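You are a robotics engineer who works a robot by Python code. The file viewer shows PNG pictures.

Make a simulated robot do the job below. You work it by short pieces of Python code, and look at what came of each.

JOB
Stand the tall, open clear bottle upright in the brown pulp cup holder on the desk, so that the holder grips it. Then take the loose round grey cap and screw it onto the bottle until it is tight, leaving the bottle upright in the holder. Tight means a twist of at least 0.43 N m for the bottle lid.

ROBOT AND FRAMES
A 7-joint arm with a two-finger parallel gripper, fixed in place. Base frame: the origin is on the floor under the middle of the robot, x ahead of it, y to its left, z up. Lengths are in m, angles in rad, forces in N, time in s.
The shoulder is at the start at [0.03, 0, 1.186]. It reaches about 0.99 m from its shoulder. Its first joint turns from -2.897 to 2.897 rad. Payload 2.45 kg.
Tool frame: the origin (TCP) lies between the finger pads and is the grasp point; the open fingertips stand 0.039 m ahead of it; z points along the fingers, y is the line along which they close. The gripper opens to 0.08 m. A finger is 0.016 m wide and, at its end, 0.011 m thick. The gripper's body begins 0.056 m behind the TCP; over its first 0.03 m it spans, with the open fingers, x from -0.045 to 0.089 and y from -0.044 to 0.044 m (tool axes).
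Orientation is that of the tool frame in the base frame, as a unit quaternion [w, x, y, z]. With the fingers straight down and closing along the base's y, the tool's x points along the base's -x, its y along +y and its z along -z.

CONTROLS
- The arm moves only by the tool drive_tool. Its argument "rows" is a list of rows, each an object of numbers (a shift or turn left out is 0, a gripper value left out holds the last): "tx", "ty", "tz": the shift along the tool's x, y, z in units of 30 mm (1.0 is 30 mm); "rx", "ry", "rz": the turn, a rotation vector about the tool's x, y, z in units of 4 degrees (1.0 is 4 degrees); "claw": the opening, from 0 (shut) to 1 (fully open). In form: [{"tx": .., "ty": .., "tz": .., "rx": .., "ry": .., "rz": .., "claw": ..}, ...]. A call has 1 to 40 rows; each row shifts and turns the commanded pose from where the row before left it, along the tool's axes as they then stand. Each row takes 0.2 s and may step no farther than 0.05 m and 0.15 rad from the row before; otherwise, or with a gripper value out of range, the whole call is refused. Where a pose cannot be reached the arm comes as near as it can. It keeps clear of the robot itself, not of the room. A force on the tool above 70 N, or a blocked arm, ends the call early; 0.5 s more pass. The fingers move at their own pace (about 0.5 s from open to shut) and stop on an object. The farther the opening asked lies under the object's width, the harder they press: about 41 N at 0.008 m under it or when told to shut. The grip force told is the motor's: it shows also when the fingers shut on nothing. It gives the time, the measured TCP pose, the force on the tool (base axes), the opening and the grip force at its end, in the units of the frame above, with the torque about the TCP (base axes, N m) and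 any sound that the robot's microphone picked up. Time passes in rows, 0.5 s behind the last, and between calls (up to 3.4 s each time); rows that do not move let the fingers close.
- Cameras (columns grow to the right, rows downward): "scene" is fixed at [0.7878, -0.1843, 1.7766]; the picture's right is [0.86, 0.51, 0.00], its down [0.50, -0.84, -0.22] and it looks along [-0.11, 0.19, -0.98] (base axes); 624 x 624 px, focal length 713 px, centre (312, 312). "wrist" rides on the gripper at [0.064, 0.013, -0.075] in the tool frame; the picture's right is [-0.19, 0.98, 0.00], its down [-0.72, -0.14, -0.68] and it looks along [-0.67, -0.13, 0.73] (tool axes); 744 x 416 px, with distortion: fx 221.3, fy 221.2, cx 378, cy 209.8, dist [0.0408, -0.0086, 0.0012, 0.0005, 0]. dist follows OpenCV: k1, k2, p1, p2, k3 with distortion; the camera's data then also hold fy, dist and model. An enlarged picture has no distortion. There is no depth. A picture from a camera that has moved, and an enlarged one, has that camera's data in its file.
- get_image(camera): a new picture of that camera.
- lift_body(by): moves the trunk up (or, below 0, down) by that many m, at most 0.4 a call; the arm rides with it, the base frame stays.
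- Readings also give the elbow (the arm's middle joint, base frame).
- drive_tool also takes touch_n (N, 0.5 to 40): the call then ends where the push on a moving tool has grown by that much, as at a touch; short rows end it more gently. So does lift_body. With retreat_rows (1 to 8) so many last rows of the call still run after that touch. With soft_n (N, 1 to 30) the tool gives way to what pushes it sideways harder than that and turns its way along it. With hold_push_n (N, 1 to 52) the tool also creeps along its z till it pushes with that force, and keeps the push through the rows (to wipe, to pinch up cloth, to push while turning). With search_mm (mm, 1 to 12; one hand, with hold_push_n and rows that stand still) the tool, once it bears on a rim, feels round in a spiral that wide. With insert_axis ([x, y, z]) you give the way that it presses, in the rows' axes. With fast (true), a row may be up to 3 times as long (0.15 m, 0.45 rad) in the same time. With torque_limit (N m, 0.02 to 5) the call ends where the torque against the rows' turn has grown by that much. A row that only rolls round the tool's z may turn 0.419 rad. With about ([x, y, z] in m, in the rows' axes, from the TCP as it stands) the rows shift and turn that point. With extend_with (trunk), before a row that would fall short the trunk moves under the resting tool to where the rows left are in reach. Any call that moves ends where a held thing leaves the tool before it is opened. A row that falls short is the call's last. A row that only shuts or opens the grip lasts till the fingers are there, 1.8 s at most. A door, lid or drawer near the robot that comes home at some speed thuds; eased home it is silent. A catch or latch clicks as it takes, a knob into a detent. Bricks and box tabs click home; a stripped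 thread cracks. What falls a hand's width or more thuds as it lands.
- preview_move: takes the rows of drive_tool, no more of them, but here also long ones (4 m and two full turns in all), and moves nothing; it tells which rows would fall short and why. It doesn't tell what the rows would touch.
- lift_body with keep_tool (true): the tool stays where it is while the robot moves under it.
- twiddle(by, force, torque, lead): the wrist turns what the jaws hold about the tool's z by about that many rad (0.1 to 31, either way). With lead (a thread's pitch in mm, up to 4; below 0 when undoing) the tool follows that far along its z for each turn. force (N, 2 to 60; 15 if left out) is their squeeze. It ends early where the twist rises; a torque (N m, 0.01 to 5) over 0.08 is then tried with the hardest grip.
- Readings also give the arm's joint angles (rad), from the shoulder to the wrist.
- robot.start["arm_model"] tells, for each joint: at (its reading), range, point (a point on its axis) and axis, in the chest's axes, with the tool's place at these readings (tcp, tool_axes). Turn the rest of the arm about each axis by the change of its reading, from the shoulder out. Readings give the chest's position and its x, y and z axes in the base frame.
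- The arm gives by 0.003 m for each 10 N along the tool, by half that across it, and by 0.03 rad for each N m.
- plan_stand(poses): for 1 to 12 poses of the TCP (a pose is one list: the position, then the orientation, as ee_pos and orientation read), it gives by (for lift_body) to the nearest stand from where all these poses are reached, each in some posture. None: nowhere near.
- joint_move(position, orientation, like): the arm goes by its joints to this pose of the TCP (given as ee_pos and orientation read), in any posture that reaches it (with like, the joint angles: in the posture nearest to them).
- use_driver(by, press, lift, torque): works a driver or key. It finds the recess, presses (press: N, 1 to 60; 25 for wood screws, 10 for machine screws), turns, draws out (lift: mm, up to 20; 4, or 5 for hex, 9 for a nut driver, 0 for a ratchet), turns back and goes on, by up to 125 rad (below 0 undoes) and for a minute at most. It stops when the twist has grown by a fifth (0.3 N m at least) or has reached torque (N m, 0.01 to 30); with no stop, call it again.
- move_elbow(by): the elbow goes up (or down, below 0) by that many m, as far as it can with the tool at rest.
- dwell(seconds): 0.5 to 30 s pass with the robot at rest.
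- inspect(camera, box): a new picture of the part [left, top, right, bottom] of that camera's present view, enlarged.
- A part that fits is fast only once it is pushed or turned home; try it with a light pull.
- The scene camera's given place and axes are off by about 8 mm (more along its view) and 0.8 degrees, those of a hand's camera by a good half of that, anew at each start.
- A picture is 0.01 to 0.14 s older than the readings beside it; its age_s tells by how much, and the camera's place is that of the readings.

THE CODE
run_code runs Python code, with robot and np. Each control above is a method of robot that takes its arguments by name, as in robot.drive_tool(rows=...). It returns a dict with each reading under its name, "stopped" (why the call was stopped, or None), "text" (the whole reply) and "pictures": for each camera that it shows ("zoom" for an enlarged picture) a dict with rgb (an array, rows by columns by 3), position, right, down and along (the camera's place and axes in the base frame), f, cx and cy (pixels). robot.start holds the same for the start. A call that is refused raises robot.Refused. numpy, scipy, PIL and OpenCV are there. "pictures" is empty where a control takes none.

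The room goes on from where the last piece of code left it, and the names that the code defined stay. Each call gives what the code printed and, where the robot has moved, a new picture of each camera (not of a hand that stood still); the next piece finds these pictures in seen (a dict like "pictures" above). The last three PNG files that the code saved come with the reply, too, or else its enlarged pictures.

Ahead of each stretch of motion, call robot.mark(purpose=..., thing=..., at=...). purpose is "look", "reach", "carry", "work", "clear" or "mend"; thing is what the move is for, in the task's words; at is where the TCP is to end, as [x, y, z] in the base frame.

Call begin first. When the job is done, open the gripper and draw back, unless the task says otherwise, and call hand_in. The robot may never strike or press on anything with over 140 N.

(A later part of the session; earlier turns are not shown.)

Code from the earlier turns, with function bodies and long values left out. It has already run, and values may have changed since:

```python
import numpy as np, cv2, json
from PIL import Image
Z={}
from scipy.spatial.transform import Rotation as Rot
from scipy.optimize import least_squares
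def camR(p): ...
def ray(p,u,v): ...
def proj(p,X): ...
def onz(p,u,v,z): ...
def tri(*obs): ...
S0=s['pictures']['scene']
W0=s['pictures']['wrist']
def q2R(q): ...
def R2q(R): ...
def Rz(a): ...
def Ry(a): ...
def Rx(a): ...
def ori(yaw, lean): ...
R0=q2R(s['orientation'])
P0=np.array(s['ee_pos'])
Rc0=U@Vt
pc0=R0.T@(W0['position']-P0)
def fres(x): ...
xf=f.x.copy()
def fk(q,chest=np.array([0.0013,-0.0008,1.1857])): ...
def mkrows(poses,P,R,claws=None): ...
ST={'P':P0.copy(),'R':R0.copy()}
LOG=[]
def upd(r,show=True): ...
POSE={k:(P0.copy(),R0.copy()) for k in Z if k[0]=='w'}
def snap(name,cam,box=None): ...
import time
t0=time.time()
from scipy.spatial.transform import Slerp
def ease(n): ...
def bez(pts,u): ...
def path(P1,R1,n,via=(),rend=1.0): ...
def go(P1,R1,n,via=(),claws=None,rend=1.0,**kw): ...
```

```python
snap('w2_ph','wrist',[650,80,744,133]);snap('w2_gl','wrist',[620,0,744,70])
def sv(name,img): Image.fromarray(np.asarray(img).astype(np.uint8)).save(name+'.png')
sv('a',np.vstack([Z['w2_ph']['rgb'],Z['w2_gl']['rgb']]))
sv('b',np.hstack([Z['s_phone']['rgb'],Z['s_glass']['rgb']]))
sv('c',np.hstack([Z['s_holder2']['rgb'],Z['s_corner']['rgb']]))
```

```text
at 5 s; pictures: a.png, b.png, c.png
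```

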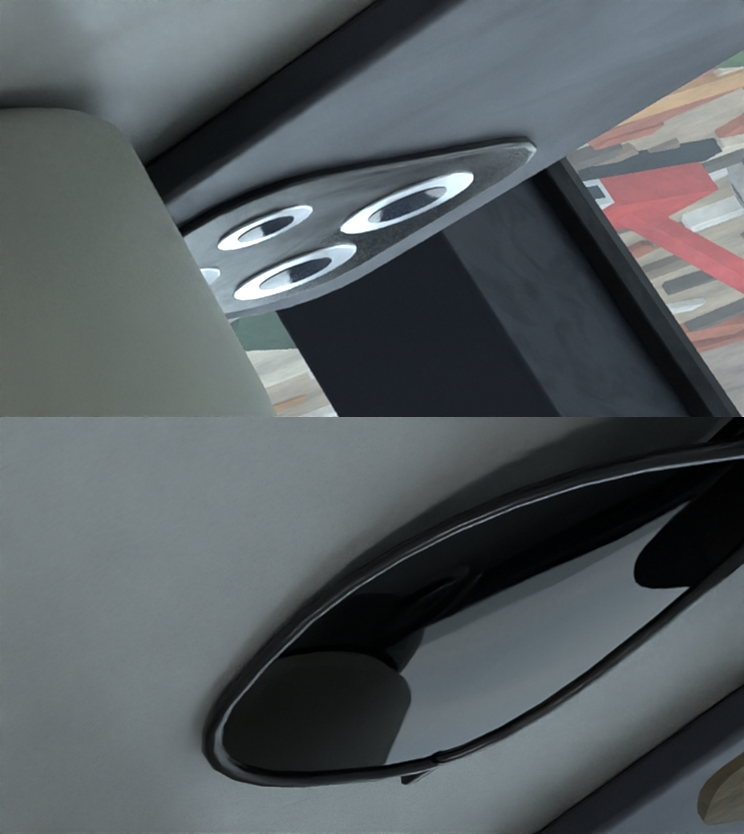

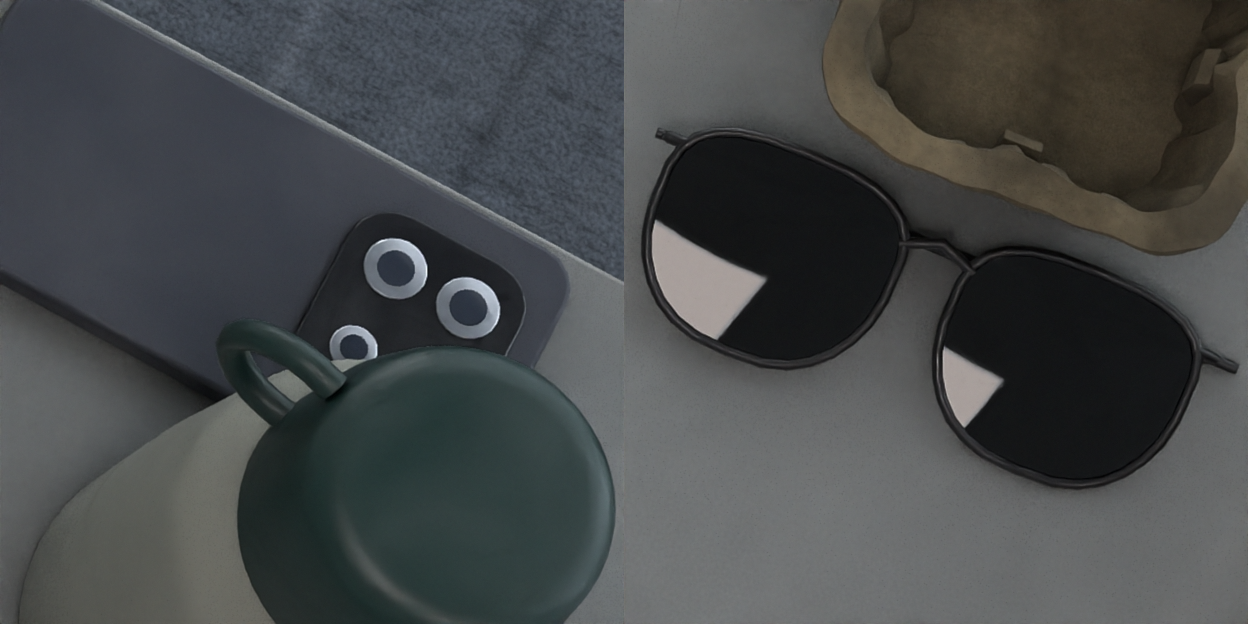

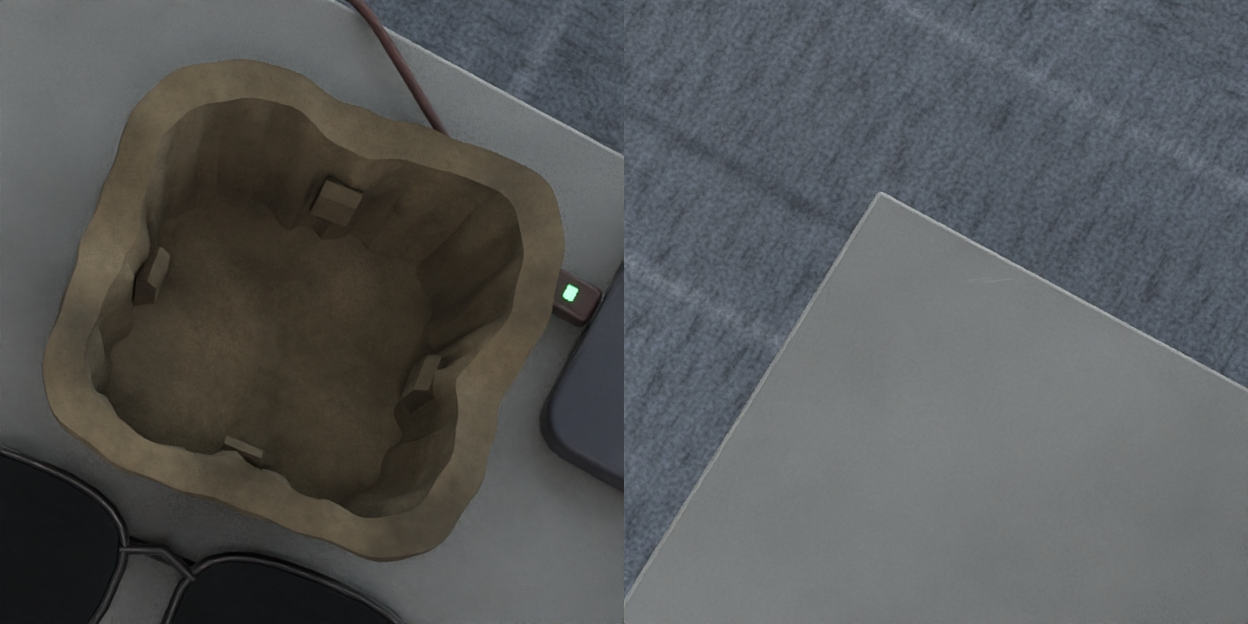

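```python
def iswr(k): return k[0] in 'wW'
def cam(k,V):
    p=Z[k];q={kk:vv for kk,vv in p.items()}
    Rn=camR(p);U,_,Vt=np.linalg.svd(Rn);Rn=U@Vt
    if iswr(k):
        Rt=Rn@Rc0.T
        R=Rt@Rot.from_rotvec(V['wr']).as_matrix()@Rc0;pos=p['position']+Rt@V['wp']
    else:
        R=Rot.from_rotvec(V['sr']).as_matrix()@Rn;pos=p['position']+V['sp']
    q['position']=pos;q['right'],q['down'],q['along']=R.T
    return q
def toolpose(k):
    if iswr(k):
        Rn=camR(Z[k]);U,_,Vt=np.linalg.svd(Rn);Rt=U@Vt@Rc0.T;return Z[k]['position']-Rt@pc0,Rt
    return POSE[k]
def sig(k): return max(1.5,0.35*Z[k]['f']/(221.3 if iswr(k) else 712.6))
TH=np.linspace(0,2*np.pi,181)
def circ(c,r,R=np.eye(3)): return np.array(c)+r*np.c_[np.cos(TH),np.sin(TH),0*TH]@R.T
def dpoly(uv,pts):
    a=uv[:-1];b=uv[1:];d=b-a;L=np.linalg.norm(d,axis=1);out=[]
    for p in np.array(pts,float):
        t=np.clip(((p-a)*d).sum(1)/L**2,0,1);e=p-(a+t[:,None]*d);n=np.linalg.norm(e,axis=1);i=n.argmin()
        out.append(n[i]*np.sign(d[i,0]*e[i,1]-d[i,1]*e[i,0]))
    return np.array(out)
def rcirc(C,k,c,r,pts,R=np.eye(3)): return dpoly(proj(C(k),circ(c,r,R)),pts)/sig(k)
def rcyl(C,k,c,r,pts,ax=np.array([0,0,1.])):
    out=[];p=C(k)
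    for u,v in pts:
        o,d=ray(p,u,v);n=np.cross(d,ax);sn=np.linalg.norm(n);n/=sn;w=np.array(c)-o
        dist=np.linalg.norm(w-(w@ax)*ax)/sn
        out.append((abs(w@n)-r)/dist*p['f']/sig(k))
    return np.array(out)
PT={'corner':[('s_corner',255,192),('w_holder',545,34),('w1_corner',673,253)],
'lA':[('s_phone',395,268),('w_holder',314,358),('w1_c',332,297),('w2_ph',408,203)],
'lB':[('s_phone',468,307),('w_holder',307,368),('w1_c',317,315),('w2_ph',295,272)],
'lC':[('s_phone',353,347),('w_holder',293,360),('w1_c',289,301),('w2_ph',265,228)],
'hR':[('s_glass',613,369),('w2_gl',404,364),('w1_c',194,213)],
'hL':[('s_glass',33,133),('w_cap',606,211),('w1_cap',680,226)]}
V={'wp':xf[:3].copy(),'wr':xf[3:6].copy(),'sp':np.zeros(3),'sr':np.zeros(3),'fg':xf[6:].copy(),
   'b':np.array([0.82,-0.21]),'zd':np.array([0.738]),'bH':np.array([0.172]),'rn':np.array([0.03]),'rb':np.array([0.034]),'rb0':np.array([0.033]),
   'c':np.array([0.70,-0.014]),'rc':np.array([0.036]),'cH':np.array([0.03])}
for n,o in PT.items(): V[n]=tri(*[(Z[k],u,v) for k,u,v in o])[0]
def base_res(V,C):
    o={}
    o['fing']=fres(np.r_[V['wp'],V['wr'],V['fg']]);o['sprior']=np.r_[V['sp']/np.array([0.005,0.005,0.01]),V['sr']/0.01]
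    for n,ob in PT.items(): o[n]=np.concatenate([(proj(C(k),V[n])[0]-[u,v])/sig(k) for k,u,v in ob])
    P,R=POSE['s2_f'];o['tips']=(proj(C('s2_f'),P+np.array([[-.007,.04,.039],[-.007,-.04,.039]])@R.T)-np.array([[538,231],[346,553]])).ravel()/4
    zd=V['zd'][0];top=np.r_[V['b'],zd+V['bH'][0]];bot=np.r_[V['b'],zd]
    o['rim2']=rcirc(C,'w2_top',top,V['rn'][0],[(215,343),(235,362),(300,374),(435,367),(530,341),(574,303),(540,276),(460,267),(330,279),(260,303)])
    o['rims']=rcirc(C,'s_bottle',top,V['rn'][0],[(171,340),(316,192),(463,340),(316,492)])
    o['rim0']=rcirc(C,'w_bottle',top,V['rn'][0],[(345,315),(449,303),(397,281),(390,338)])
    o['bot2']=rcirc(C,'w2_bot',bot,V['rb0'][0],[(208,175),(240,120),(290,85),(360,68),(420,78),(470,105)])
    o['bot0']=rcirc(C,'w_bottle',bot,V['rb0'][0],[(310,100),(330,86),(355,81),(380,88)])
    o['bot1']=rcirc(C,'w1_a',bot,V['rb0'][0],[(305,103),(322,92),(345,88),(370,92)])
    o['cyl']=np.r_[rcyl(C,'w2_top',bot,V['rb'][0],[(181,20),(182,140),(543,10),(566,120)]),rcyl(C,'w2_bot',bot,V['rb'][0],[(201,230),(208,400),(530,280),(553,400)])]
    o['sh']=rcirc(C,'s_bottle',top-[0,0,0.035],V['rb'][0],[(152,340),(472,340),(312,504),(312,174)])
    cb=np.r_[V['c'],zd];ct=cb+[0,0,V['cH'][0]];rc=V['rc'][0]
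    o['capb']=np.r_[rcirc(C,'s_cap',cb,rc,[(305,472),(230,452),(380,452),(165,370)]),rcirc(C,'w_cap',cb,rc,[(285,146),(315,128),(350,122),(378,129)]),rcirc(C,'w1_cap',cb,rc,[(182,134),(230,108),(290,96),(330,104)])]
    o['capt']=np.r_[rcirc(C,'s_cap',ct-[0,0,0.001],rc-0.0004,[(308,154),(458,300),(160,290),(410,192),(205,195)]),rcirc(C,'w_cap',ct-[0,0,0.0003],rc-0.001,[(423,200),(405,235),(365,261)]),rcirc(C,'w1_cap',ct-[0,0,0.0003],rc-0.001,[(407,220),(370,270),(308,307)])]
    return o
EXTRA=[]
def solve(V,free=None,fns=None,show=True):
    keys=list(V) if free is None else free;fns=fns or [base_res]+EXTRA
    def unp(x):
        W=dict(V);i=0
        for k in keys: n=len(V[k]);W[k]=x[i:i+n].copy();i+=n
        return W
    def allr(W):
        cache={}
        def C(k):
            if k not in cache: cache[k]=cam(k,W)
            return cache[k]
        o={}
        for fn in fns:o.update(fn(W,C))
        return o
    f=least_squares(lambda x:np.concatenate([np.ravel(a) for a in allr(unp(x)).values()]),np.concatenate([V[k] for k in keys]),x_scale=0.001,loss='soft_l1',f_scale=1.5,max_nfev=30)
    W=unp(f.x);sd=unp(np.sqrt(np.diag(np.linalg.pinv(f.jac.T@f.jac))))
    if show:
        for k,a in allr(W).items(): print(k,np.round(a,1))
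    for k in keys: print(k,W[k],'+-',sd[k])
    return W
V=solve(V)
```

```text
fing [-1.1 -0.4  1.   3.9 -0.8  0.6  0.5  0.3 -0.1 -0.7 -0.2 -0.1  0.4 -0.1 -0.5 -0.7  0.1  1.3 -0.1 -0.9 -0.1 -0.2 -0.9  1.2  0.3]
sprior [ 0.4 -2.1  1.3  0.   1.   0.2]
corner [ 0.2  0.5 -1.8  0.3  0.9 -0.4]
lA [-0.   0.1 -1.  -0.4  1.  -0.4 -0.1  0.3]
lB [ 0.   0.2 -0.7 -0.3  0.8 -0.6 -0.   0.3]
lC [ 0.1  0.5 -1.1 -0.1  1.1 -0.3  0.1  0. ]
hR [-0.7 -5.2 -1.4  0.1  1.1  0.1]
hL [ 0.1 -0.4 -1.8 -0.2  0.6  0.2]
tips [ 0.3 -0.7  1.3 -2.3]
rim2 [0.2 0.5 0.5 1.4 1.2 0.  0.4 0.8 1.9 0.3]
rims [-1.6  0.1 -0.  -2.9]
rim0 [-1.1  0.5 -0.5 -0.1]
bot2 [ 1.3  0.8 -0.3 -0.8 -1.4 -0.1]
bot0 [ 0.1  0.2  0.3 -0.2]
bot1 [ 1.2  1.   0.1 -0.1]
cyl [-3.5  0.1 -0.6  1.4 -1.3  0.6 -2.2 -1.3]
sh [2.3 0.5 0.7 1.7]
capb [-0.2  0.6 -0.7  0.8 -1.  -0.   0.1  0.7  0.7  0.6  0.4 -0.1]
capt [-0.3 -0.1 -1.   0.3 -0.6  1.2  1.5  0.6 -1.1 -1.1  0.2]
wp [ 0.0002  0.0038 -0.0002] +- [0.0005 0.0003 0.001 ]
wr [-0.0052 -0.0009 -0.0014] +- [0.0014 0.0014 0.001 ]
sp [ 0.0019 -0.0103  0.0127] +- [0.0033 0.0045 0.0039]
sr [0.0003 0.0097 0.0025] +- [0.0051 0.0038 0.0015]
fg [-0.0199  0.0071  0.0406  0.0393] +- [0.0009 0.0002 0.0004 0.001 ]
b [ 0.8113 -0.2134] +- [0.0009 0.0003]
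zd [0.751] +- [0.0012]
bH [0.1665] +- [0.0008]
rn [0.0308] +- [0.0002]
rb [0.0341] +- [0.0002]
rb0 [0.0323] +- [0.0006]
c [ 0.6903 -0.0226] +- [0.0009 0.0008]
rc [0.0364] +- [0.0003]
cH [0.0351] +- [0.001]
corner [0.6014 0.2939 0.7507] +- [0.0011 0.0018 0.0018]
lA [0.9834 0.2615 0.765 ] +- [0.0016 0.002  0.0015]
lB [1.0033 0.2615 0.765 ] +- [0.0017 0.0021 0.0015]
lC [0.9835 0.2378 0.7648] +- [0.0016 0.0019 0.0015]
hR [0.8823 0.1497 0.7607] +- [0.0013 0.0015 0.0014]
hL [0.7312 0.1266 0.7646] +- [0.0011 0.0012 0.0015]
at 5 s; pictures: none, as the robot has not moved
```

```python
def grp(k):
    import re
    m=re.match(r'[wW](\d+)',k); return 'd'+(m.group(1) if m else '0')
_cam=cam
def cam(k,V):
    q=_cam(k,V)
    if iswr(k) and grp(k) in V:
        d=V[grp(k)];R=Rot.from_rotvec(d[3:]).as_matrix()@camR(q);q['position']=q['position']+d[:3];q['right'],q['down'],q['along']=R.T
    return q
for g in ['d0','d1','d2']: V[g]=np.zeros(6)
def pose_prior(V,C): return {'pp':np.concatenate([V[k]/np.array([.0007]*3+[.002]*3) for k in V if k[0]=='d' and k[1:].isdigit()])}
EXTRA=[pose_prior]
PT.pop('hR');V.pop('hR')
V=solve(V)
def over(k,curves,V_=None,img=None):
    p=cam(k,V_ or V);im=np.ascontiguousarray(Z[k]['rgb'].copy() if img is None else img)
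    for X in curves:
        X=np.atleast_2d(X)
        for u,v in proj(p,X)[::(4 if len(X)>50 else 1)]:
            if abs(u)<3000 and abs(v)<3000: cv2.circle(im,(int(round(u)),int(round(v))),1,(255,0,0),-1)
    return im
zd=V['zd'][0];top=np.r_[V['b'],zd+V['bH'][0]]
cs=[circ(top,V['rn'][0]),circ(top-[0,0,0.035],V['rb'][0]),circ(np.r_[V['b'],zd],V['rb0'][0]),circ(np.r_[V['c'],zd],V['rc'][0]),circ(np.r_[V['c'],zd+V['cH'][0]],V['rc'][0])]
sv('a',np.vstack([over('w2_top',cs),over('w1_cap',cs)]));sv('b',np.hstack([over('s_bottle',cs),over('s_cap',cs)]))
```

```text
fing [-1.4 -0.5  0.7  3.7 -0.7  0.3  0.8  0.1  0.1 -0.6 -0.1 -0.1  0.4  0.1 -0.7 -0.5 -0.2  1.2 -0.1 -1.1  0.5 -0.1 -1.   0.6 -0. ]
sprior [ 0.2 -2.5  1.3  0.4  0.8  0.2]
corner [-0.  -0.   0.   0.1 -0.  -0. ]
lA [-0.1 -0.1  0.2 -0.2  0.2 -0.2 -0.2  0.2]
lB [-0.   0.   0.4 -0.1 -0.1 -0.5 -0.   0.3]
lC [ 0.   0.3 -0.1  0.1  0.3 -0.1  0.  -0. ]
hL [-0.  -0.5 -0.2 -0.1 -0.3  0.2]
tips [-0.  -0.   1.1 -1.7]
rim2 [ 0.8  0.4 -0.   0.8  1.  -0.  -0.1  0.2  1.6  0.3]
rims [-1.1 -0.1  0.1 -1.9]
rim0 [-0.1 -0.3 -0.2 -0.5]
bot2 [ 0.2  0.5 -0.1 -0.2 -0.8  0.4]
bot0 [ 0.3  0.3  0.2 -0.6]
bot1 [ 0.2  0.4 -0.2 -0. ]
cyl [-3.6  0.  -0.6  1.1 -1.7  0.3 -1.5 -0.8]
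sh [2.2 0.5 1.1 1.3]
capb [-0.1  0.6 -0.6  0.8 -0.4  0.3  0.   0.2  0.   0.1  0.2  0.2]
capt [-0.2  0.  -0.8  0.4 -0.5  0.   0.6 -0.1 -0.2 -0.5  0.5]
pp [ 0.1 -0.  -0.  -0.2 -0.3  0.3  0.2  0.4  0.3  0.3 -0.4  1.2 -0.3  1.2 -0.4  0.6  1.2 -0.6]
wp [-0.0005  0.0036 -0.0004] +- [0.0006 0.0003 0.0012]
wr [-0.0068  0.003  -0.0004] +- [0.0018 0.0026 0.0023]
sp [ 0.0008 -0.0127  0.0135] +- [0.0033 0.0048 0.0045]
sr [0.0037 0.0084 0.0019] +- [0.0054 0.0038 0.0027]
fg [-0.0203  0.007   0.0403  0.039 ] +- [0.001  0.0002 0.0004 0.0009]
b [ 0.8113 -0.2127] +- [0.0009 0.0007]
zd [0.7497] +- [0.0016]
bH [0.1668] +- [0.0009]
rn [0.0307] +- [0.0002]
rb [0.0342] +- [0.0002]
rb0 [0.0329] +- [0.0006]
c [ 0.6903 -0.0211] +- [0.001  0.0011]
rc [0.0364] +- [0.0003]
cH [0.0354] +- [0.0009]
corner [0.6012 0.2964 0.7504] +- [0.0015 0.0024 0.0022]
lA [0.9845 0.2644 0.7634] +- [0.0023 0.0026 0.0024]
lB [1.0046 0.2645 0.7632] +- [0.0024 0.0026 0.0024]
lC [0.9846 0.2406 0.7632] +- [0.0023 0.0024 0.0024]
hL [0.7314 0.1286 0.7636] +- [0.0014 0.0016 0.002 ]
d0 [ 0.0001 -0.     -0.     -0.0004 -0.0007  0.0007] +- [0.0007 0.0006 0.0007 0.0015 0.0015 0.0015]
d1 [ 0.0002  0.0003  0.0002  0.0006 -0.0007  0.0024] +- [0.0007 0.0007 0.0007 0.0016 0.0015 0.0016]
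d2 [-0.0002  0.0008 -0.0003  0.0013  0.0024 -0.0011] +- [0.0007 0.0006 0.0007 0.0016 0.0023 0.0017]
at 5 s; pictures: a.png, b.png
```

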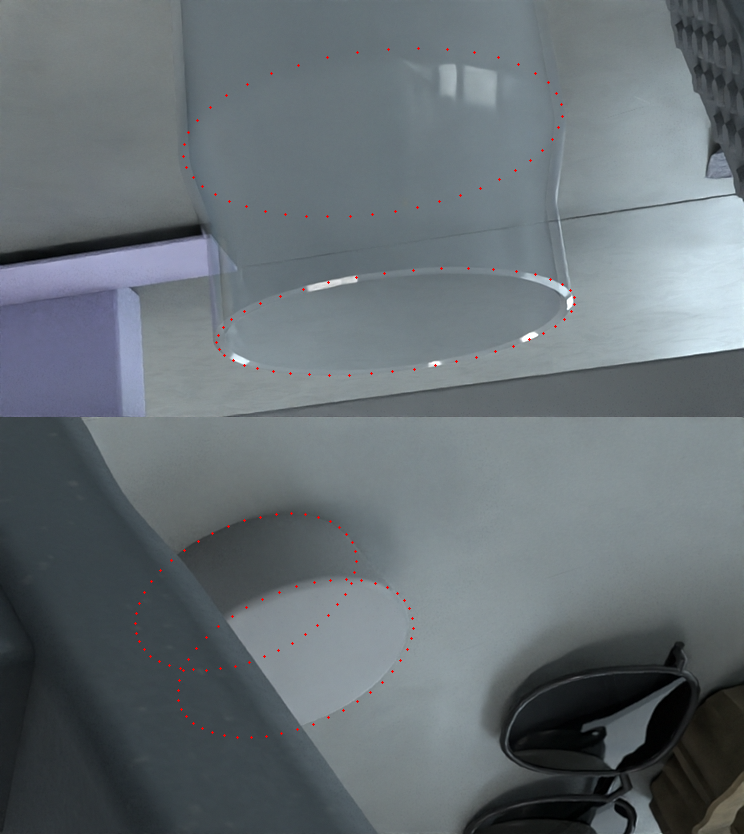

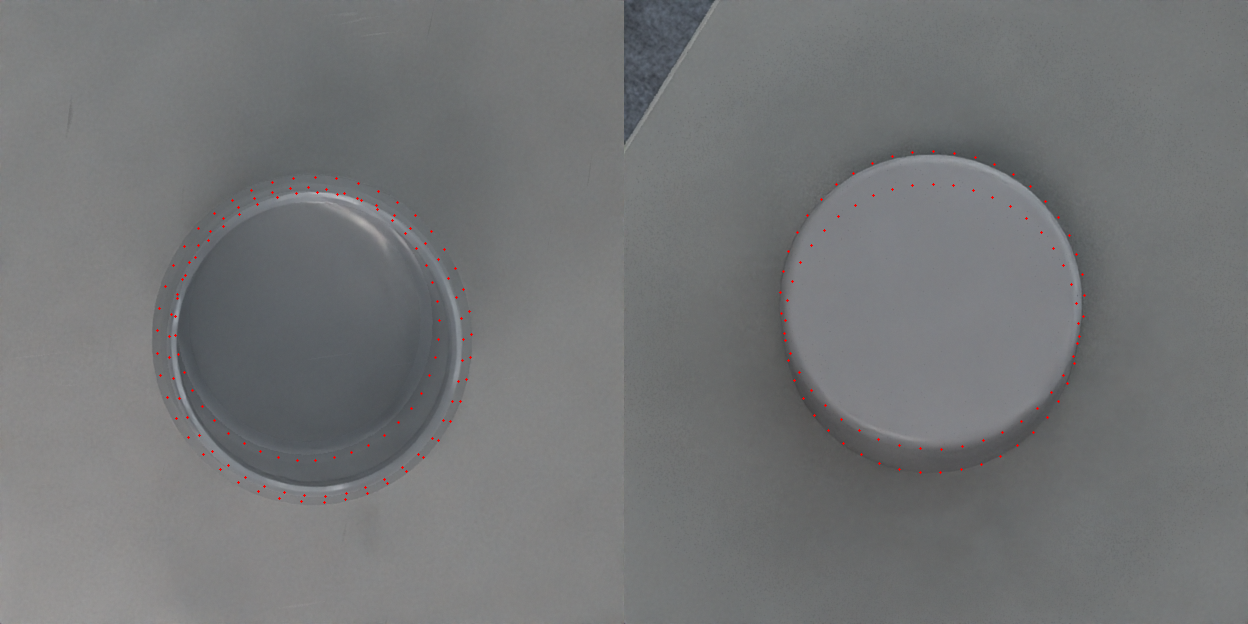

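```python
C=lambda k:cam(k,V)
ta=tri((C('s_holder2'),341,193),(C('w1_c'),480,128));tb=tri((C('s_holder2'),428,373),(C('w1_c'),370,187));print(ta,tb)
zt=(ta[0][2]+tb[0][2])/2
tabs=np.array([onz(C('s_holder2'),u,v,zt) for u,v in [(158,268),(341,193),(428,373),(243,447)]]);print(tabs,tabs.mean(0),np.linalg.norm(tabs[0]-tabs[2]),np.linalg.norm(tabs[1]-tabs[3]))
print(tri((C('s_holder2'),415,555),(C('w1_c'),272,240)),tri((C('s_holder2'),185,67),(C('w1_c'),582,82)))
Rg=ori(0,30);Gb=np.array([0.8113,-0.2130,0.863]);Pg=Gb-0.02*Rg[:,2]
robot.mark(purpose='reach',thing='tall open clear bottle',at=Pg.tolist())
go(Pg,Rg,9)
snap('W3','wrist');snap('s3_b','scene',[255,425,375,545]);snap('w3_b','wrist',[230,110,560,295])
```

```text
(array([0.8008, 0.2364, 0.7832]), [0.0001, 0.0001]) (array([0.8409, 0.2061, 0.783 ]), [0.0001, 0.0001])
[[0.7709 0.1961 0.7831]
 [0.8008 0.2365 0.7831]
 [0.841  0.2059 0.7831]
 [0.8108 0.166  0.7831]] [0.8059 0.2012 0.7831] 0.07074524441741872 0.07119813949765869
(array([0.8587, 0.1583, 0.7967]), [0.0, 0.0]) (array([0.7521, 0.239 , 0.7999]), [0.0002, 0.0002])
t: 7.2
ee_pos: [0.803, -0.2126, 0.8815]
orientation: [0.259, 0.0, 0.966, -0.001]
ft_force: [0.6, 0.7, 0.7]
ft_torque: [0.01, 0.02, 0.0]
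width: 0.08
finger_force: 0.1
joint angles: [0.314, 1.075, 0.017, 1.117, 0.305, 0.466, -0.55]
elbow: [0.3889, -0.1158, 1.2433]
joints allow a turn about the tool's z of: [4.014, -3.142]
trunk travel left (down, up): [-0.115, 0.425]
chest position: [-0.0002, -0.0002, 1.0864]
chest axes: [[1.0, -0.0002, -0.0004], [0.0002, 1.0, 0.0], [0.0004, 0.0, 1.0]]
err [0.0017 0.0004 0.0012] [-0.1107 -0.0178 -0.0297]
at 7 s; pictures: scene, wrist, 069_zoom.png, 070_zoom.png
```

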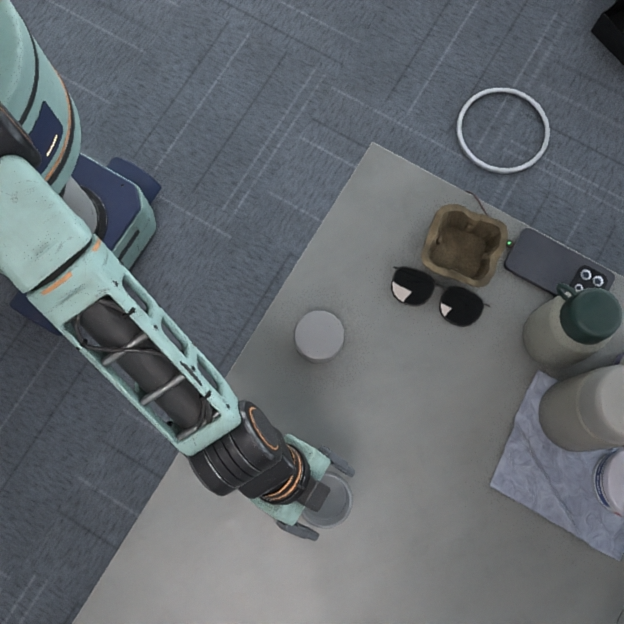

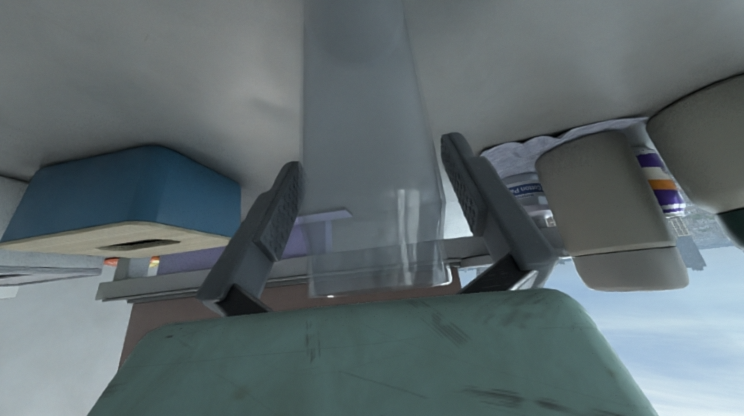

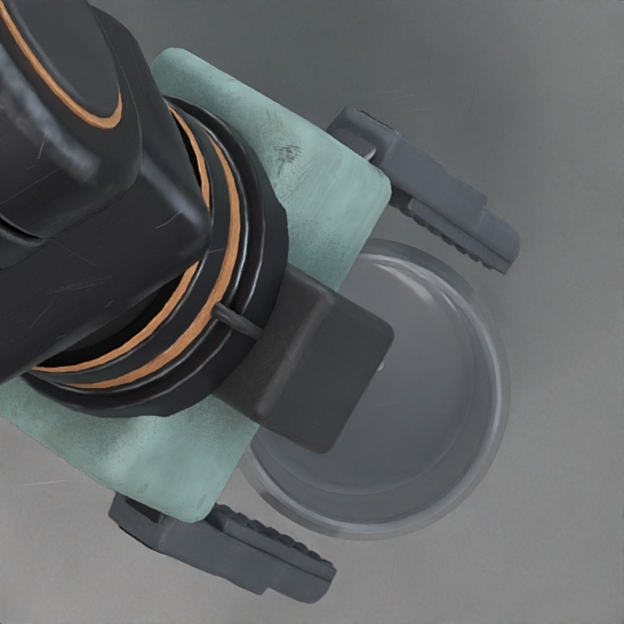

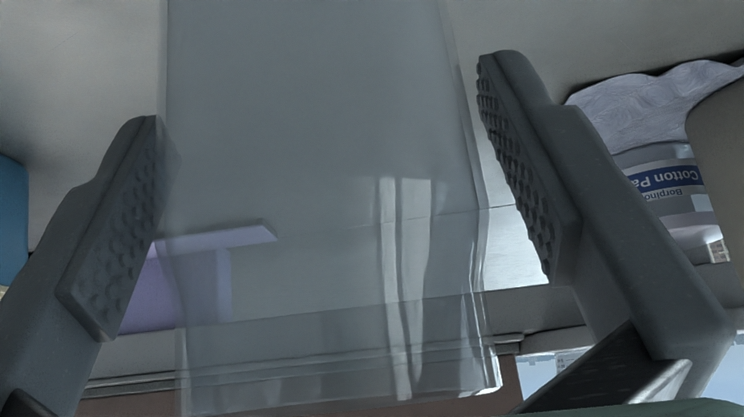

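```python
upd(robot.drive_tool(rows=[{'claw':0.72}]))
snap('s4_b','scene',[255,425,375,545]);snap('w4_b','wrist',[230,110,560,295])
```

```text
t: 8.6
ee_pos: [0.8029, -0.2123, 0.881]
orientation: [0.258, 0.0, 0.966, -0.001]
ft_force: [0.4, 0.0, 0.1]
mean force: [-0.03, -0.15, -0.05]
ft_torque: [-0.01, 0.01, 0.01]
width: 0.0687
finger_force: 40.4
joint angles: [0.314, 1.075, 0.017, 1.117, 0.305, 0.466, -0.55]
elbow: [0.3889, -0.1158, 1.2433]
joints allow a turn about the tool's z of: [4.014, -3.142]
trunk travel left (down, up): [-0.115, 0.425]
chest position: [-0.0001, -0.0003, 1.0864]
chest axes: [[1.0, -0.0002, -0.0005], [0.0002, 1.0, 0.0001], [0.0005, -0.0001, 1.0]]
at 9 s; pictures: scene, wrist, 073_zoom.png, 074_zoom.png
```

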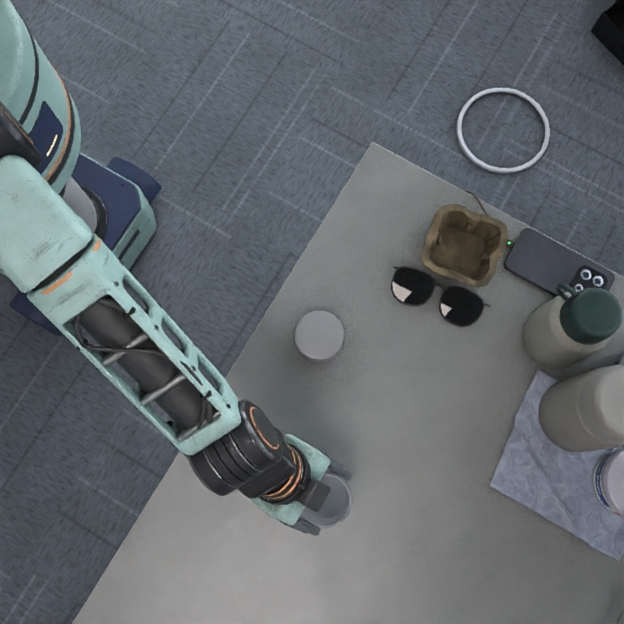

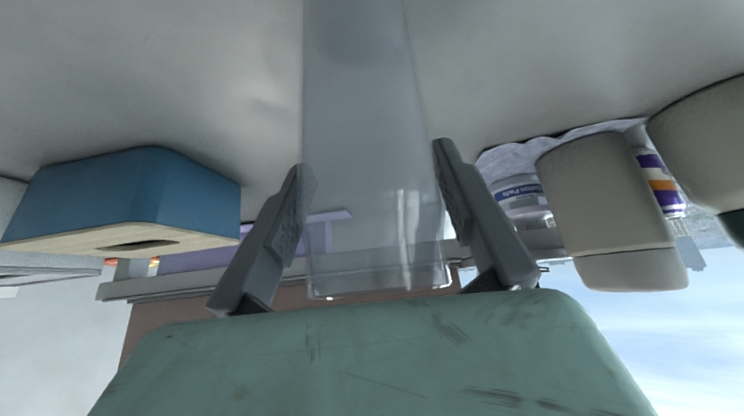

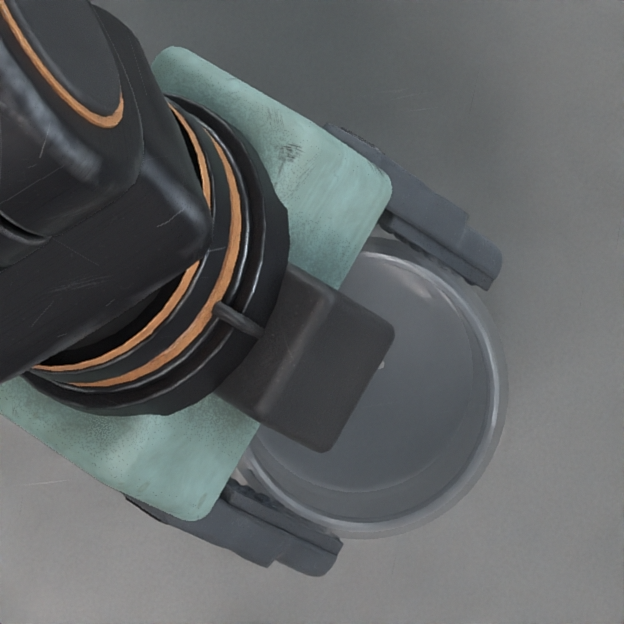

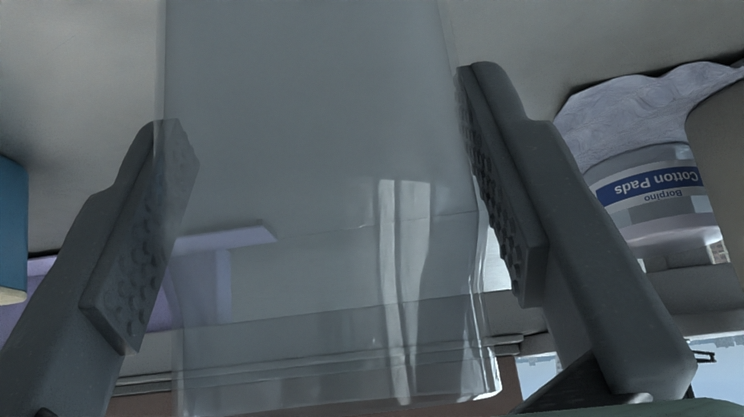

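```python
Hc=np.array([0.8059,0.2012])
Pa=np.array([Hc[0]-0.0083,Hc[1],0.8812+0.064])
via=[ST['P']+[0,0,0.13],Pa+[0,-0.02,0.065]]
pp=path(Pa,Rg,20,via)
print(np.array([p for p,_ in pp])-[0,0,0.1312])
print(robot.preview_move(rows=mkrows(pp,ST['P'],ST['R']))['text'])
robot.mark(purpose='carry',thing='tall open clear bottle into the brown pulp cup holder',at=[Pa[0],Pa[1],0.885])
go(Pa,Rg,20,via)
snap('W5','wrist');snap('s5_h','scene',[414,175,538,299]);snap('w5_h','wrist',[260,0,480,123]);snap('w5_b','wrist',[230,110,560,295])
```

```text
[[ 0.8029 -0.2123  0.7522]
 [ 0.8029 -0.2116  0.7591]
 [ 0.8029 -0.2089  0.7699]
 [ 0.8028 -0.2022  0.7835]
 [ 0.8026 -0.1894  0.7987]
 [ 0.8023 -0.1689  0.8141]
 [ 0.8019 -0.1399  0.8284]
 [ 0.8014 -0.103   0.8404]
 [ 0.8009 -0.0598  0.8495]
 [ 0.8002 -0.0131  0.855 ]
 [ 0.7996  0.0341  0.857 ]
 [ 0.7991  0.0784  0.8556]
 [ 0.7986  0.1169  0.8515]
 [ 0.7982  0.1479  0.8454]
 [ 0.7979  0.1708  0.8382]
 [ 0.7977  0.1859  0.8308]
 [ 0.7976  0.1947  0.824 ]
 [ 0.7976  0.1991  0.8187]
 [ 0.7976  0.2008  0.8152]
 [ 0.7976  0.2012  0.814 ]]
every row is in reach
t: 13.1
ee_pos: [0.7947, 0.2015, 0.9468]
orientation: [0.262, -0.003, 0.965, 0.002]
ft_force: [0.0, 0.0, -1.7]
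ft_torque: [-0.02, 0.04, 0.01]
width: 0.0687
finger_force: 40.9
joint angles: [-0.478, 0.976, -0.347, 1.183, 0.239, 0.511, 0.168]
elbow: [0.3502, 0.1535, 1.2829]
joints allow a turn about the tool's z of: [3.316, -3.84]
trunk travel left (down, up): [-0.115, 0.425]
chest position: [-0.0001, -0.0001, 1.0864]
chest axes: [[1.0, -0.0002, -0.0004], [0.0002, 1.0, -0.0001], [0.0004, 0.0001, 1.0]]
err [-0.0029  0.0003  0.0016] [ 0.1324 -0.3796  0.3914]
at 13 s; pictures: scene, wrist, 079_zoom.png, 080_zoom.png, 081_zoom.png
```

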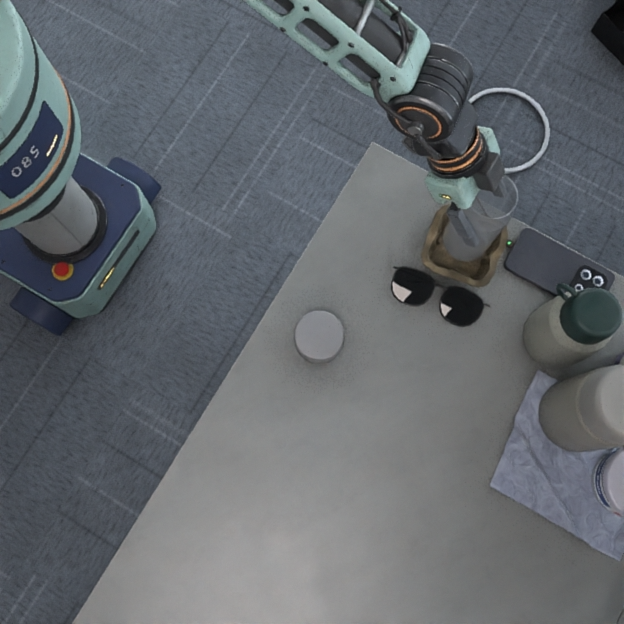

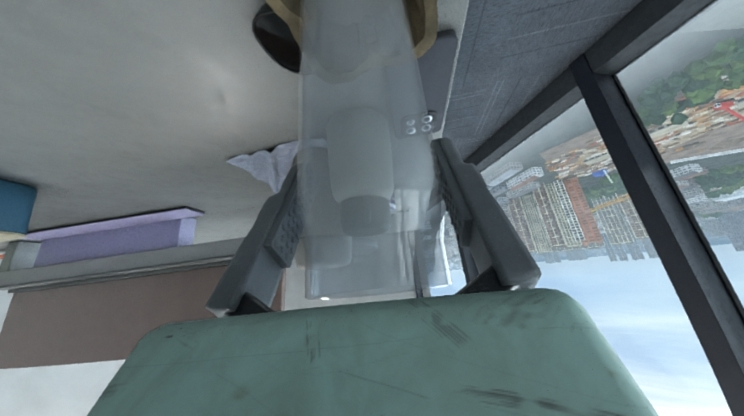

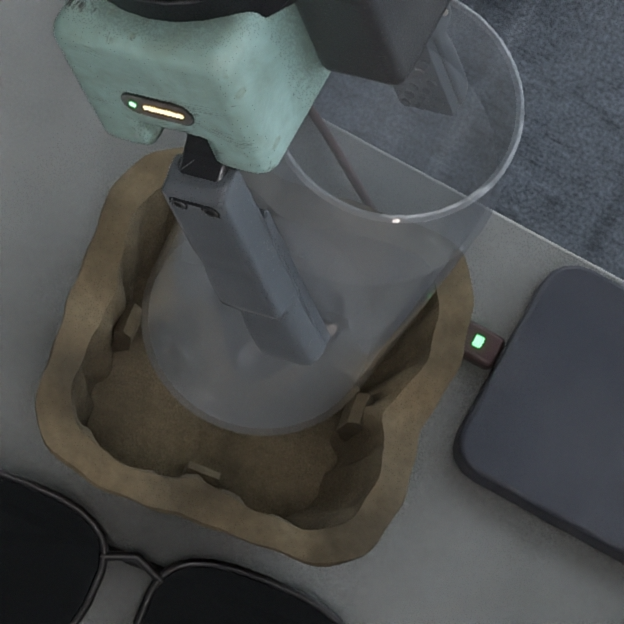

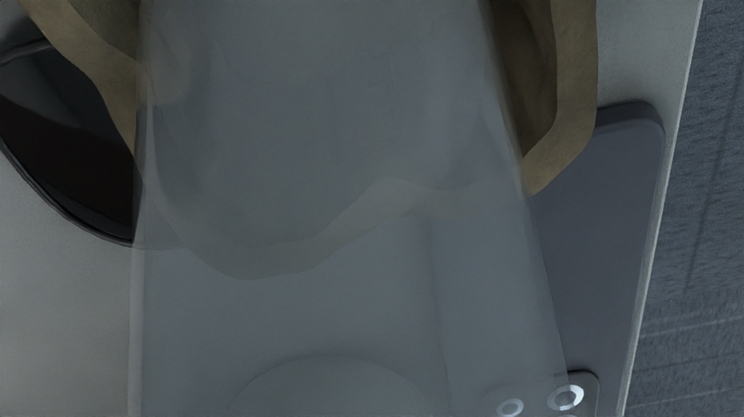

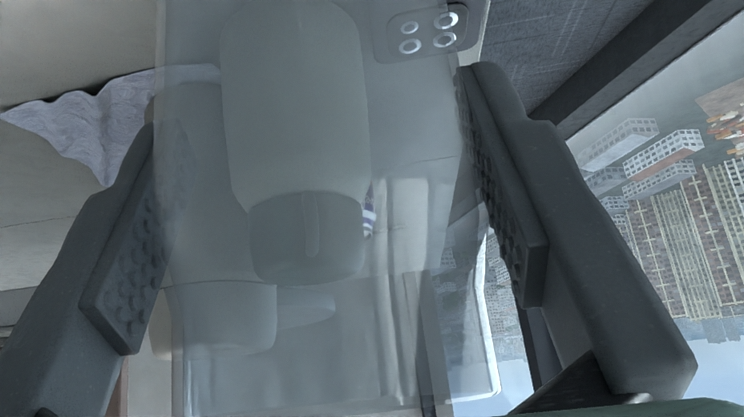

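```python
snap('w5_ph','wrist',[375,95,465,145])
PT['lA'].append(('w5_b',447,20));PT['lB'].append(('w5_b',444,40));PT['lC'].append(('w5_b',410,28))
PT['lA'].append(('w5_h',566,397));PT['lC'].append(('w5_h',510,408))
PT['tabT']=[('s_holder2',341,193),('w1_c',480,128)];PT['tabR']=[('s_holder2',428,373),('w1_c',370,187)]
V['tabT']=ta[0];V['tabR']=tb[0]
for g in ['d3','d5']: V[g]=np.zeros(6)
def tp(k,V,g):
    P,R=toolpose(k);d=V[g];dR=Rot.from_rotvec(d[3:]).as_matrix();pc=Z[k]['position'];return pc+d[:3]+dR@(P-pc),dR@R
def ex5(V,C):
    o={};zd=V['zd'][0];top=np.r_[V['b'],zd+V['bH'][0]];bot=np.r_[V['b'],zd]
    P3,R3=tp('w3_b',V,'d3');P5,R5=tp('w5_b',V,'d5')
    o['tips3']=(proj(C('s3_b'),P3+np.array([[-.007,.04,.039],[-.007,-.04,.039]])@R3.T)-np.array([[504,274],[335,570]])).ravel()/4
    o['cyl3']=rcyl(C,'w3_b',bot,V['rb'][0],[(160,30),(158,100),(447,10),(468,110),(484,190)])
    Rr=R5@R3.T;T=lambda X:P5+Rr@(X+[0,0.0004,0]-P3)
    o['rim5']=rcirc(C,'s5_h',T(top),V['rn'][0],[(525,105),(500,40),(500,178),(396,223),(320,194),(455,210)],Rr)
    o['bot5']=rcirc(C,'s5_h',T(bot+[0,0,0.001]),V['rb0'][0]+0.0005,[(142,320),(160,380),(210,424),(265,435),(320,420)],Rr)
    ST['bot5']=T(bot);ST['top5']=T(top)
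    return o
EXTRA=[pose_prior,ex5]
print(ex5(V,C),ST['bot5'],ST['top5'])
V=solve(V)
ex5(V,C);print(ST['bot5'],ST['top5'])
zt=(V['tabT'][2]+V['tabR'][2])/2
tabs=np.array([onz(C('s_holder2'),u,v,zt) for u,v in [(158,268),(341,193),(428,373),(243,447)]]);print(tabs.mean(0))
sv('a',over('s5_h',[circ(ST['bot5'],0.0335),circ(ST['top5'],V['rn'][0]),circ(tabs.mean(0),0.0345)]))
```

```text
{'tips3': array([ 0.5949,  0.8994,  1.656 , -0.3795]), 'cyl3': array([-2.5144, -1.9615, -1.1088, -0.9019, -1.1541]), 'rim5': array([-1.4131, -3.4818,  0.0791,  2.5978,  2.0238,  0.3531]), 'bot5': array([ 1.5741,  1.6801,  1.3713, -0.1172, -1.6494])} [0.8037 0.201  0.8159] [0.8028 0.2002 0.9827]
fing [-1.3 -0.5  0.8  3.7 -0.7  0.3  0.7  0.1  0.1 -0.6 -0.1 -0.1  0.3  0.  -0.7 -0.5 -0.1  1.2 -0.2 -1.   0.4 -0.  -1.   0.9  0. ]
sprior [-0.4 -2.9  1.5  0.5  0.5  0. ]
corner [-0.  -0.1  0.1  0.1 -0.1 -0. ]
lA [ 0.1 -0.4  0.3 -0.3  0.3 -0.4 -0.2 -0.2 -0.5  0.3 -0.1  0.1]
lB [-0.2 -0.   0.5 -0.  -0.1 -0.4 -0.1  0.3  0.2 -0. ]
lC [ 0.1  0.2  0.   0.1  0.3 -0.1 -0.  -0.  -0.4 -0.2  0.1  0. ]
hL [-0.  -0.4 -0.2 -0.1 -0.3  0.2]
tabT [ 0.   0.1  0.1 -0.1]
tabR [-0.  -0.2 -0.2  0.1]
tips [-0.4 -0.1  1.  -1.9]
rim2 [ 0.6  0.4  0.1  0.9  1.   0.1 -0.   0.3  1.6  0.2]
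rims [-0.8 -0.1  0.1 -1.7]
rim0 [-0.3 -0.1 -0.2 -0.4]
bot2 [ 1.   0.7 -0.2 -0.5 -0.9  0.7]
bot0 [ 0.3  0.2  0.1 -0.4]
bot1 [ 0.1  0.2 -0.3  0.1]
cyl [-3.3  0.3 -0.2  1.5 -1.4  0.6 -1.4 -0.7]
sh [2.4 1.1 1.6 1.6]
capb [-0.2  0.5 -0.5  0.6 -0.3  0.4  0.1  0.1  0.1  0.2  0.2  0.1]
capt [-0.1 -0.  -0.8  0.4 -0.5 -0.1  0.5 -0.  -0.3 -0.5  0.5]
pp [ 0.1 -0.   0.1  0.1 -0.3  0.4  0.2  0.5  0.3  0.4 -0.3  1.3  0.6  1.2 -0.8  0.5  1.1 -0.5 -0.6 -0.1 -0.  -0.4 -0.1 -0.1 -0.4 -0.1  0.2  0.1  0.1
 -0.4]
tips3 [-0.4  0.5  0.8 -0.8]
cyl3 [-0.8 -0.1 -0.6 -0.2 -0.3]
rim5 [ 0.5 -0.8  0.2  0.7 -0.3 -0.7]
bot5 [ 0.1 -0.2  0.  -0.4 -0.5]
wp [-0.0003  0.0037 -0.0007] +- [0.0005 0.0003 0.001 ]
wr [-0.0061  0.0026 -0.0002] +- [0.0017 0.0022 0.0019]
sp [-0.002  -0.0143  0.0154] +- [0.0023 0.0028 0.0022]
sr [0.0054 0.0049 0.0005] +- [0.0032 0.0024 0.0017]
fg [-0.0204  0.007   0.0405  0.039 ] +- [0.0009 0.0002 0.0003 0.0009]
b [ 0.8117 -0.2127] +- [0.0006 0.0005]
zd [0.7489] +- [0.0013]
bH [0.1675] +- [0.0008]
rn [0.0308] +- [0.0002]
rb [0.0341] +- [0.0002]
rb0 [0.0324] +- [0.0004]
c [ 0.6911 -0.0203] +- [0.0007 0.0007]
rc [0.0365] +- [0.0002]
cH [0.0353] +- [0.0009]
corner [0.6022 0.2987 0.7489] +- [0.001  0.0014 0.0017]
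lA [0.987  0.2668 0.7618] +- [0.0013 0.0012 0.0015]
lB [1.007  0.2665 0.762 ] +- [0.0013 0.0013 0.0016]
lC [0.987  0.2426 0.7619] +- [0.0013 0.0011 0.0015]
hL [0.7325 0.13   0.7625] +- [0.0009 0.001  0.0016]
d0 [ 0.     -0.      0.      0.0002 -0.0006  0.0008] +- [0.0006 0.0006 0.0006 0.0014 0.0015 0.0015]
d1 [ 0.0001  0.0004  0.0002  0.0008 -0.0005  0.0026] +- [0.0006 0.0007 0.0007 0.0015 0.0015 0.0016]
d2 [ 0.0004  0.0009 -0.0005  0.0011  0.0022 -0.001 ] +- [0.0006 0.0005 0.0007 0.0015 0.002  0.0015]
tabT [0.8023 0.2383 0.782 ] +- [0.0011 0.0012 0.0017]
tabR [0.8425 0.2077 0.782 ] +- [0.0011 0.0011 0.0017]
d3 [-0.0004 -0.0001 -0.     -0.0008 -0.0002 -0.0002] +- [0.0005 0.0005 0.0007 0.0019 0.0018 0.0019]
d5 [-0.0003 -0.0001  0.0002  0.0001  0.0001 -0.0007] +- [0.0006 0.0006 0.0006 0.0019 0.0017 0.0019]
[0.8042 0.2011 0.8153] [0.8033 0.2001 0.9829]
[0.8073 0.2028 0.782 ]
at 13 s; pictures: a.png
```

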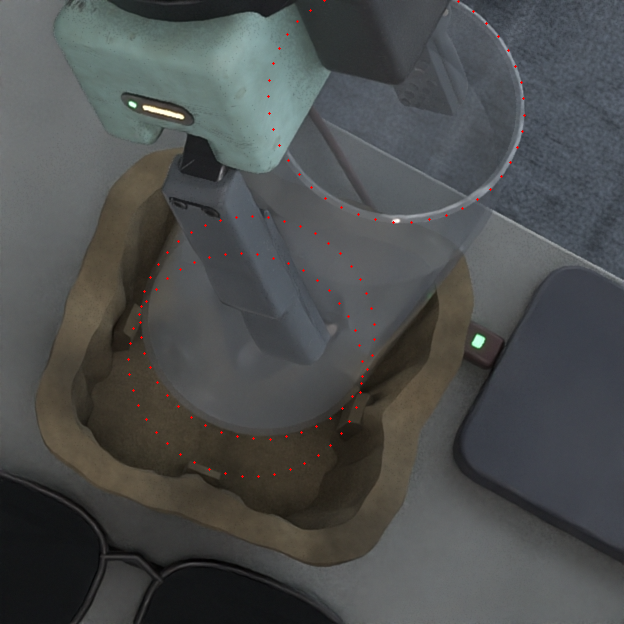

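```python
Rb=toolpose('w4_b')[1]
Pi=np.array([0.7988,0.2026,0.885])
z0=ST['P'][2]
sl=Slerp([0,1],Rot.from_matrix([toolpose('w5_b')[1],Rb]))
ps=[]
zs=np.linspace(z0,Pi[2],15)[1:]
for i,z in enumerate(zs):
    u=min(1,(i+1)/3);ps.append((np.r_[(1-u)*ST['P'][:2]+u*Pi[:2],z],sl(u).as_matrix()))
robot.mark(purpose='carry',thing='tall open clear bottle into the brown pulp cup holder',at=Pi.tolist())
upd(robot.drive_tool(rows=mkrows(ps,ST['P'],toolpose('w5_b')[1]),touch_n=8))
snap('s6_h','scene',[414,175,538,299])
```

```text
t: 16.4
ee_pos: [0.7983, 0.2015, 0.8848]
orientation: [0.257, 0.0, 0.966, -0.002]
ft_force: [0.4, 0.6, -0.5]
ft_torque: [0.01, -0.03, -0.01]
width: 0.0687
finger_force: 41.1
joint angles: [-0.469, 1.077, -0.337, 1.154, 0.244, 0.45, 0.187]
elbow: [0.3721, 0.1571, 1.2446]
joints allow a turn about the tool's z of: [3.316, -4.014]
trunk travel left (down, up): [-0.115, 0.425]
chest position: [-0.0002, 0.0, 1.0864]
chest axes: [[1.0, -0.0002, -0.0004], [0.0002, 1.0, -0.0002], [0.0004, 0.0002, 1.0]]
at 16 s; pictures: scene, wrist, 085_zoom.png
```

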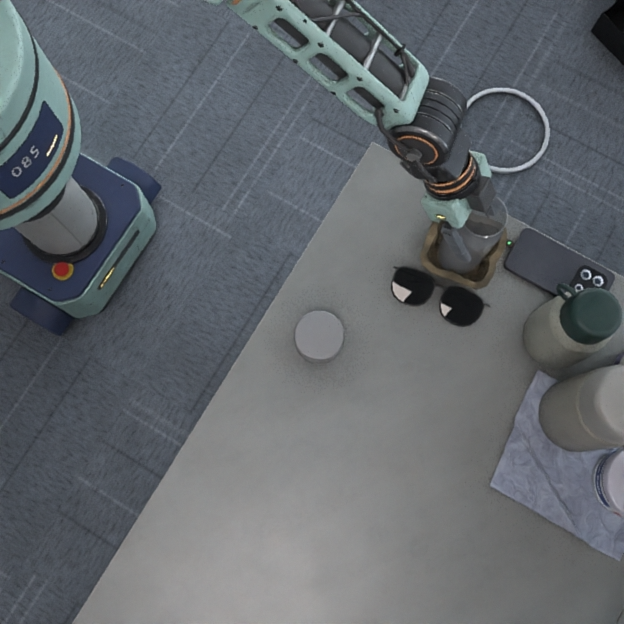

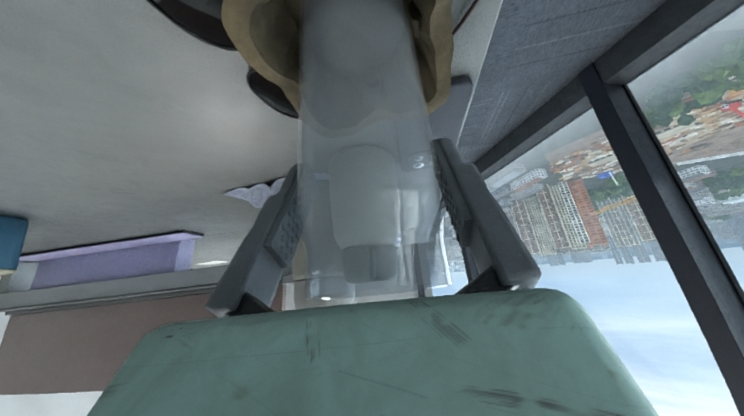

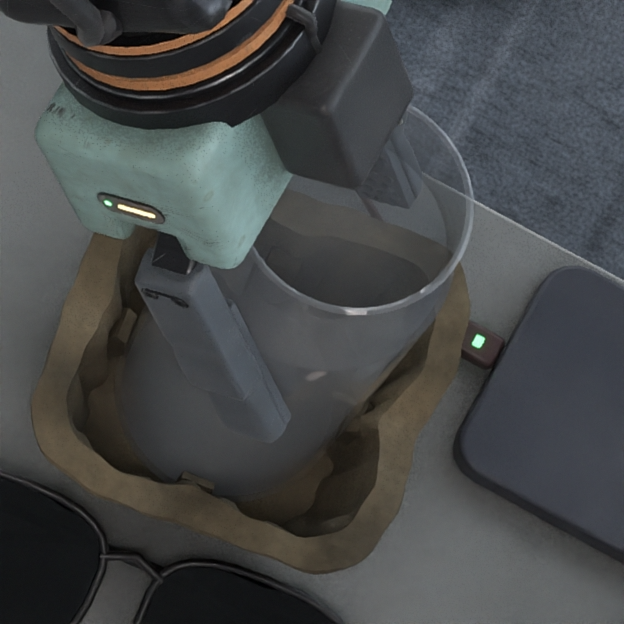

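```python
def rel(d,n,**kw):
    t=ST['R'].T@np.array(d)/0.03/n
    return [dict(tx=float(t[0]),ty=float(t[1]),tz=float(t[2]),**kw) for _ in range(n)]
robot.mark(purpose='work',thing='press the bottle home in the pulp cup holder',at=[0.7983,0.2015,0.880])
upd(robot.drive_tool(rows=rel([0,0,-0.008],8),touch_n=10))
snap('s7_h','scene',[414,175,538,299]);snap('w7_h','wrist',[220,0,480,146])
```

```text
t: 18.3
ee_pos: [0.7987, 0.2018, 0.8849]
orientation: [0.261, 0.0, 0.965, -0.002]
ft_force: [0.9, -1.1, 8.4]
ft_torque: [-0.06, 0.01, -0.02]
width: 0.0687
finger_force: 40.7
joint angles: [-0.469, 1.082, -0.339, 1.154, 0.244, 0.442, 0.188]
elbow: [0.374, 0.1579, 1.2433]
joints allow a turn about the tool's z of: [3.316, -4.014]
trunk travel left (down, up): [-0.115, 0.425]
chest position: [-0.0001, 0.0003, 1.0859]
chest axes: [[1.0, -0.0002, 0.0003], [0.0002, 1.0, 0.0001], [-0.0003, -0.0001, 1.0]]
at 18 s; pictures: scene, wrist, 088_zoom.png, 089_zoom.png
```

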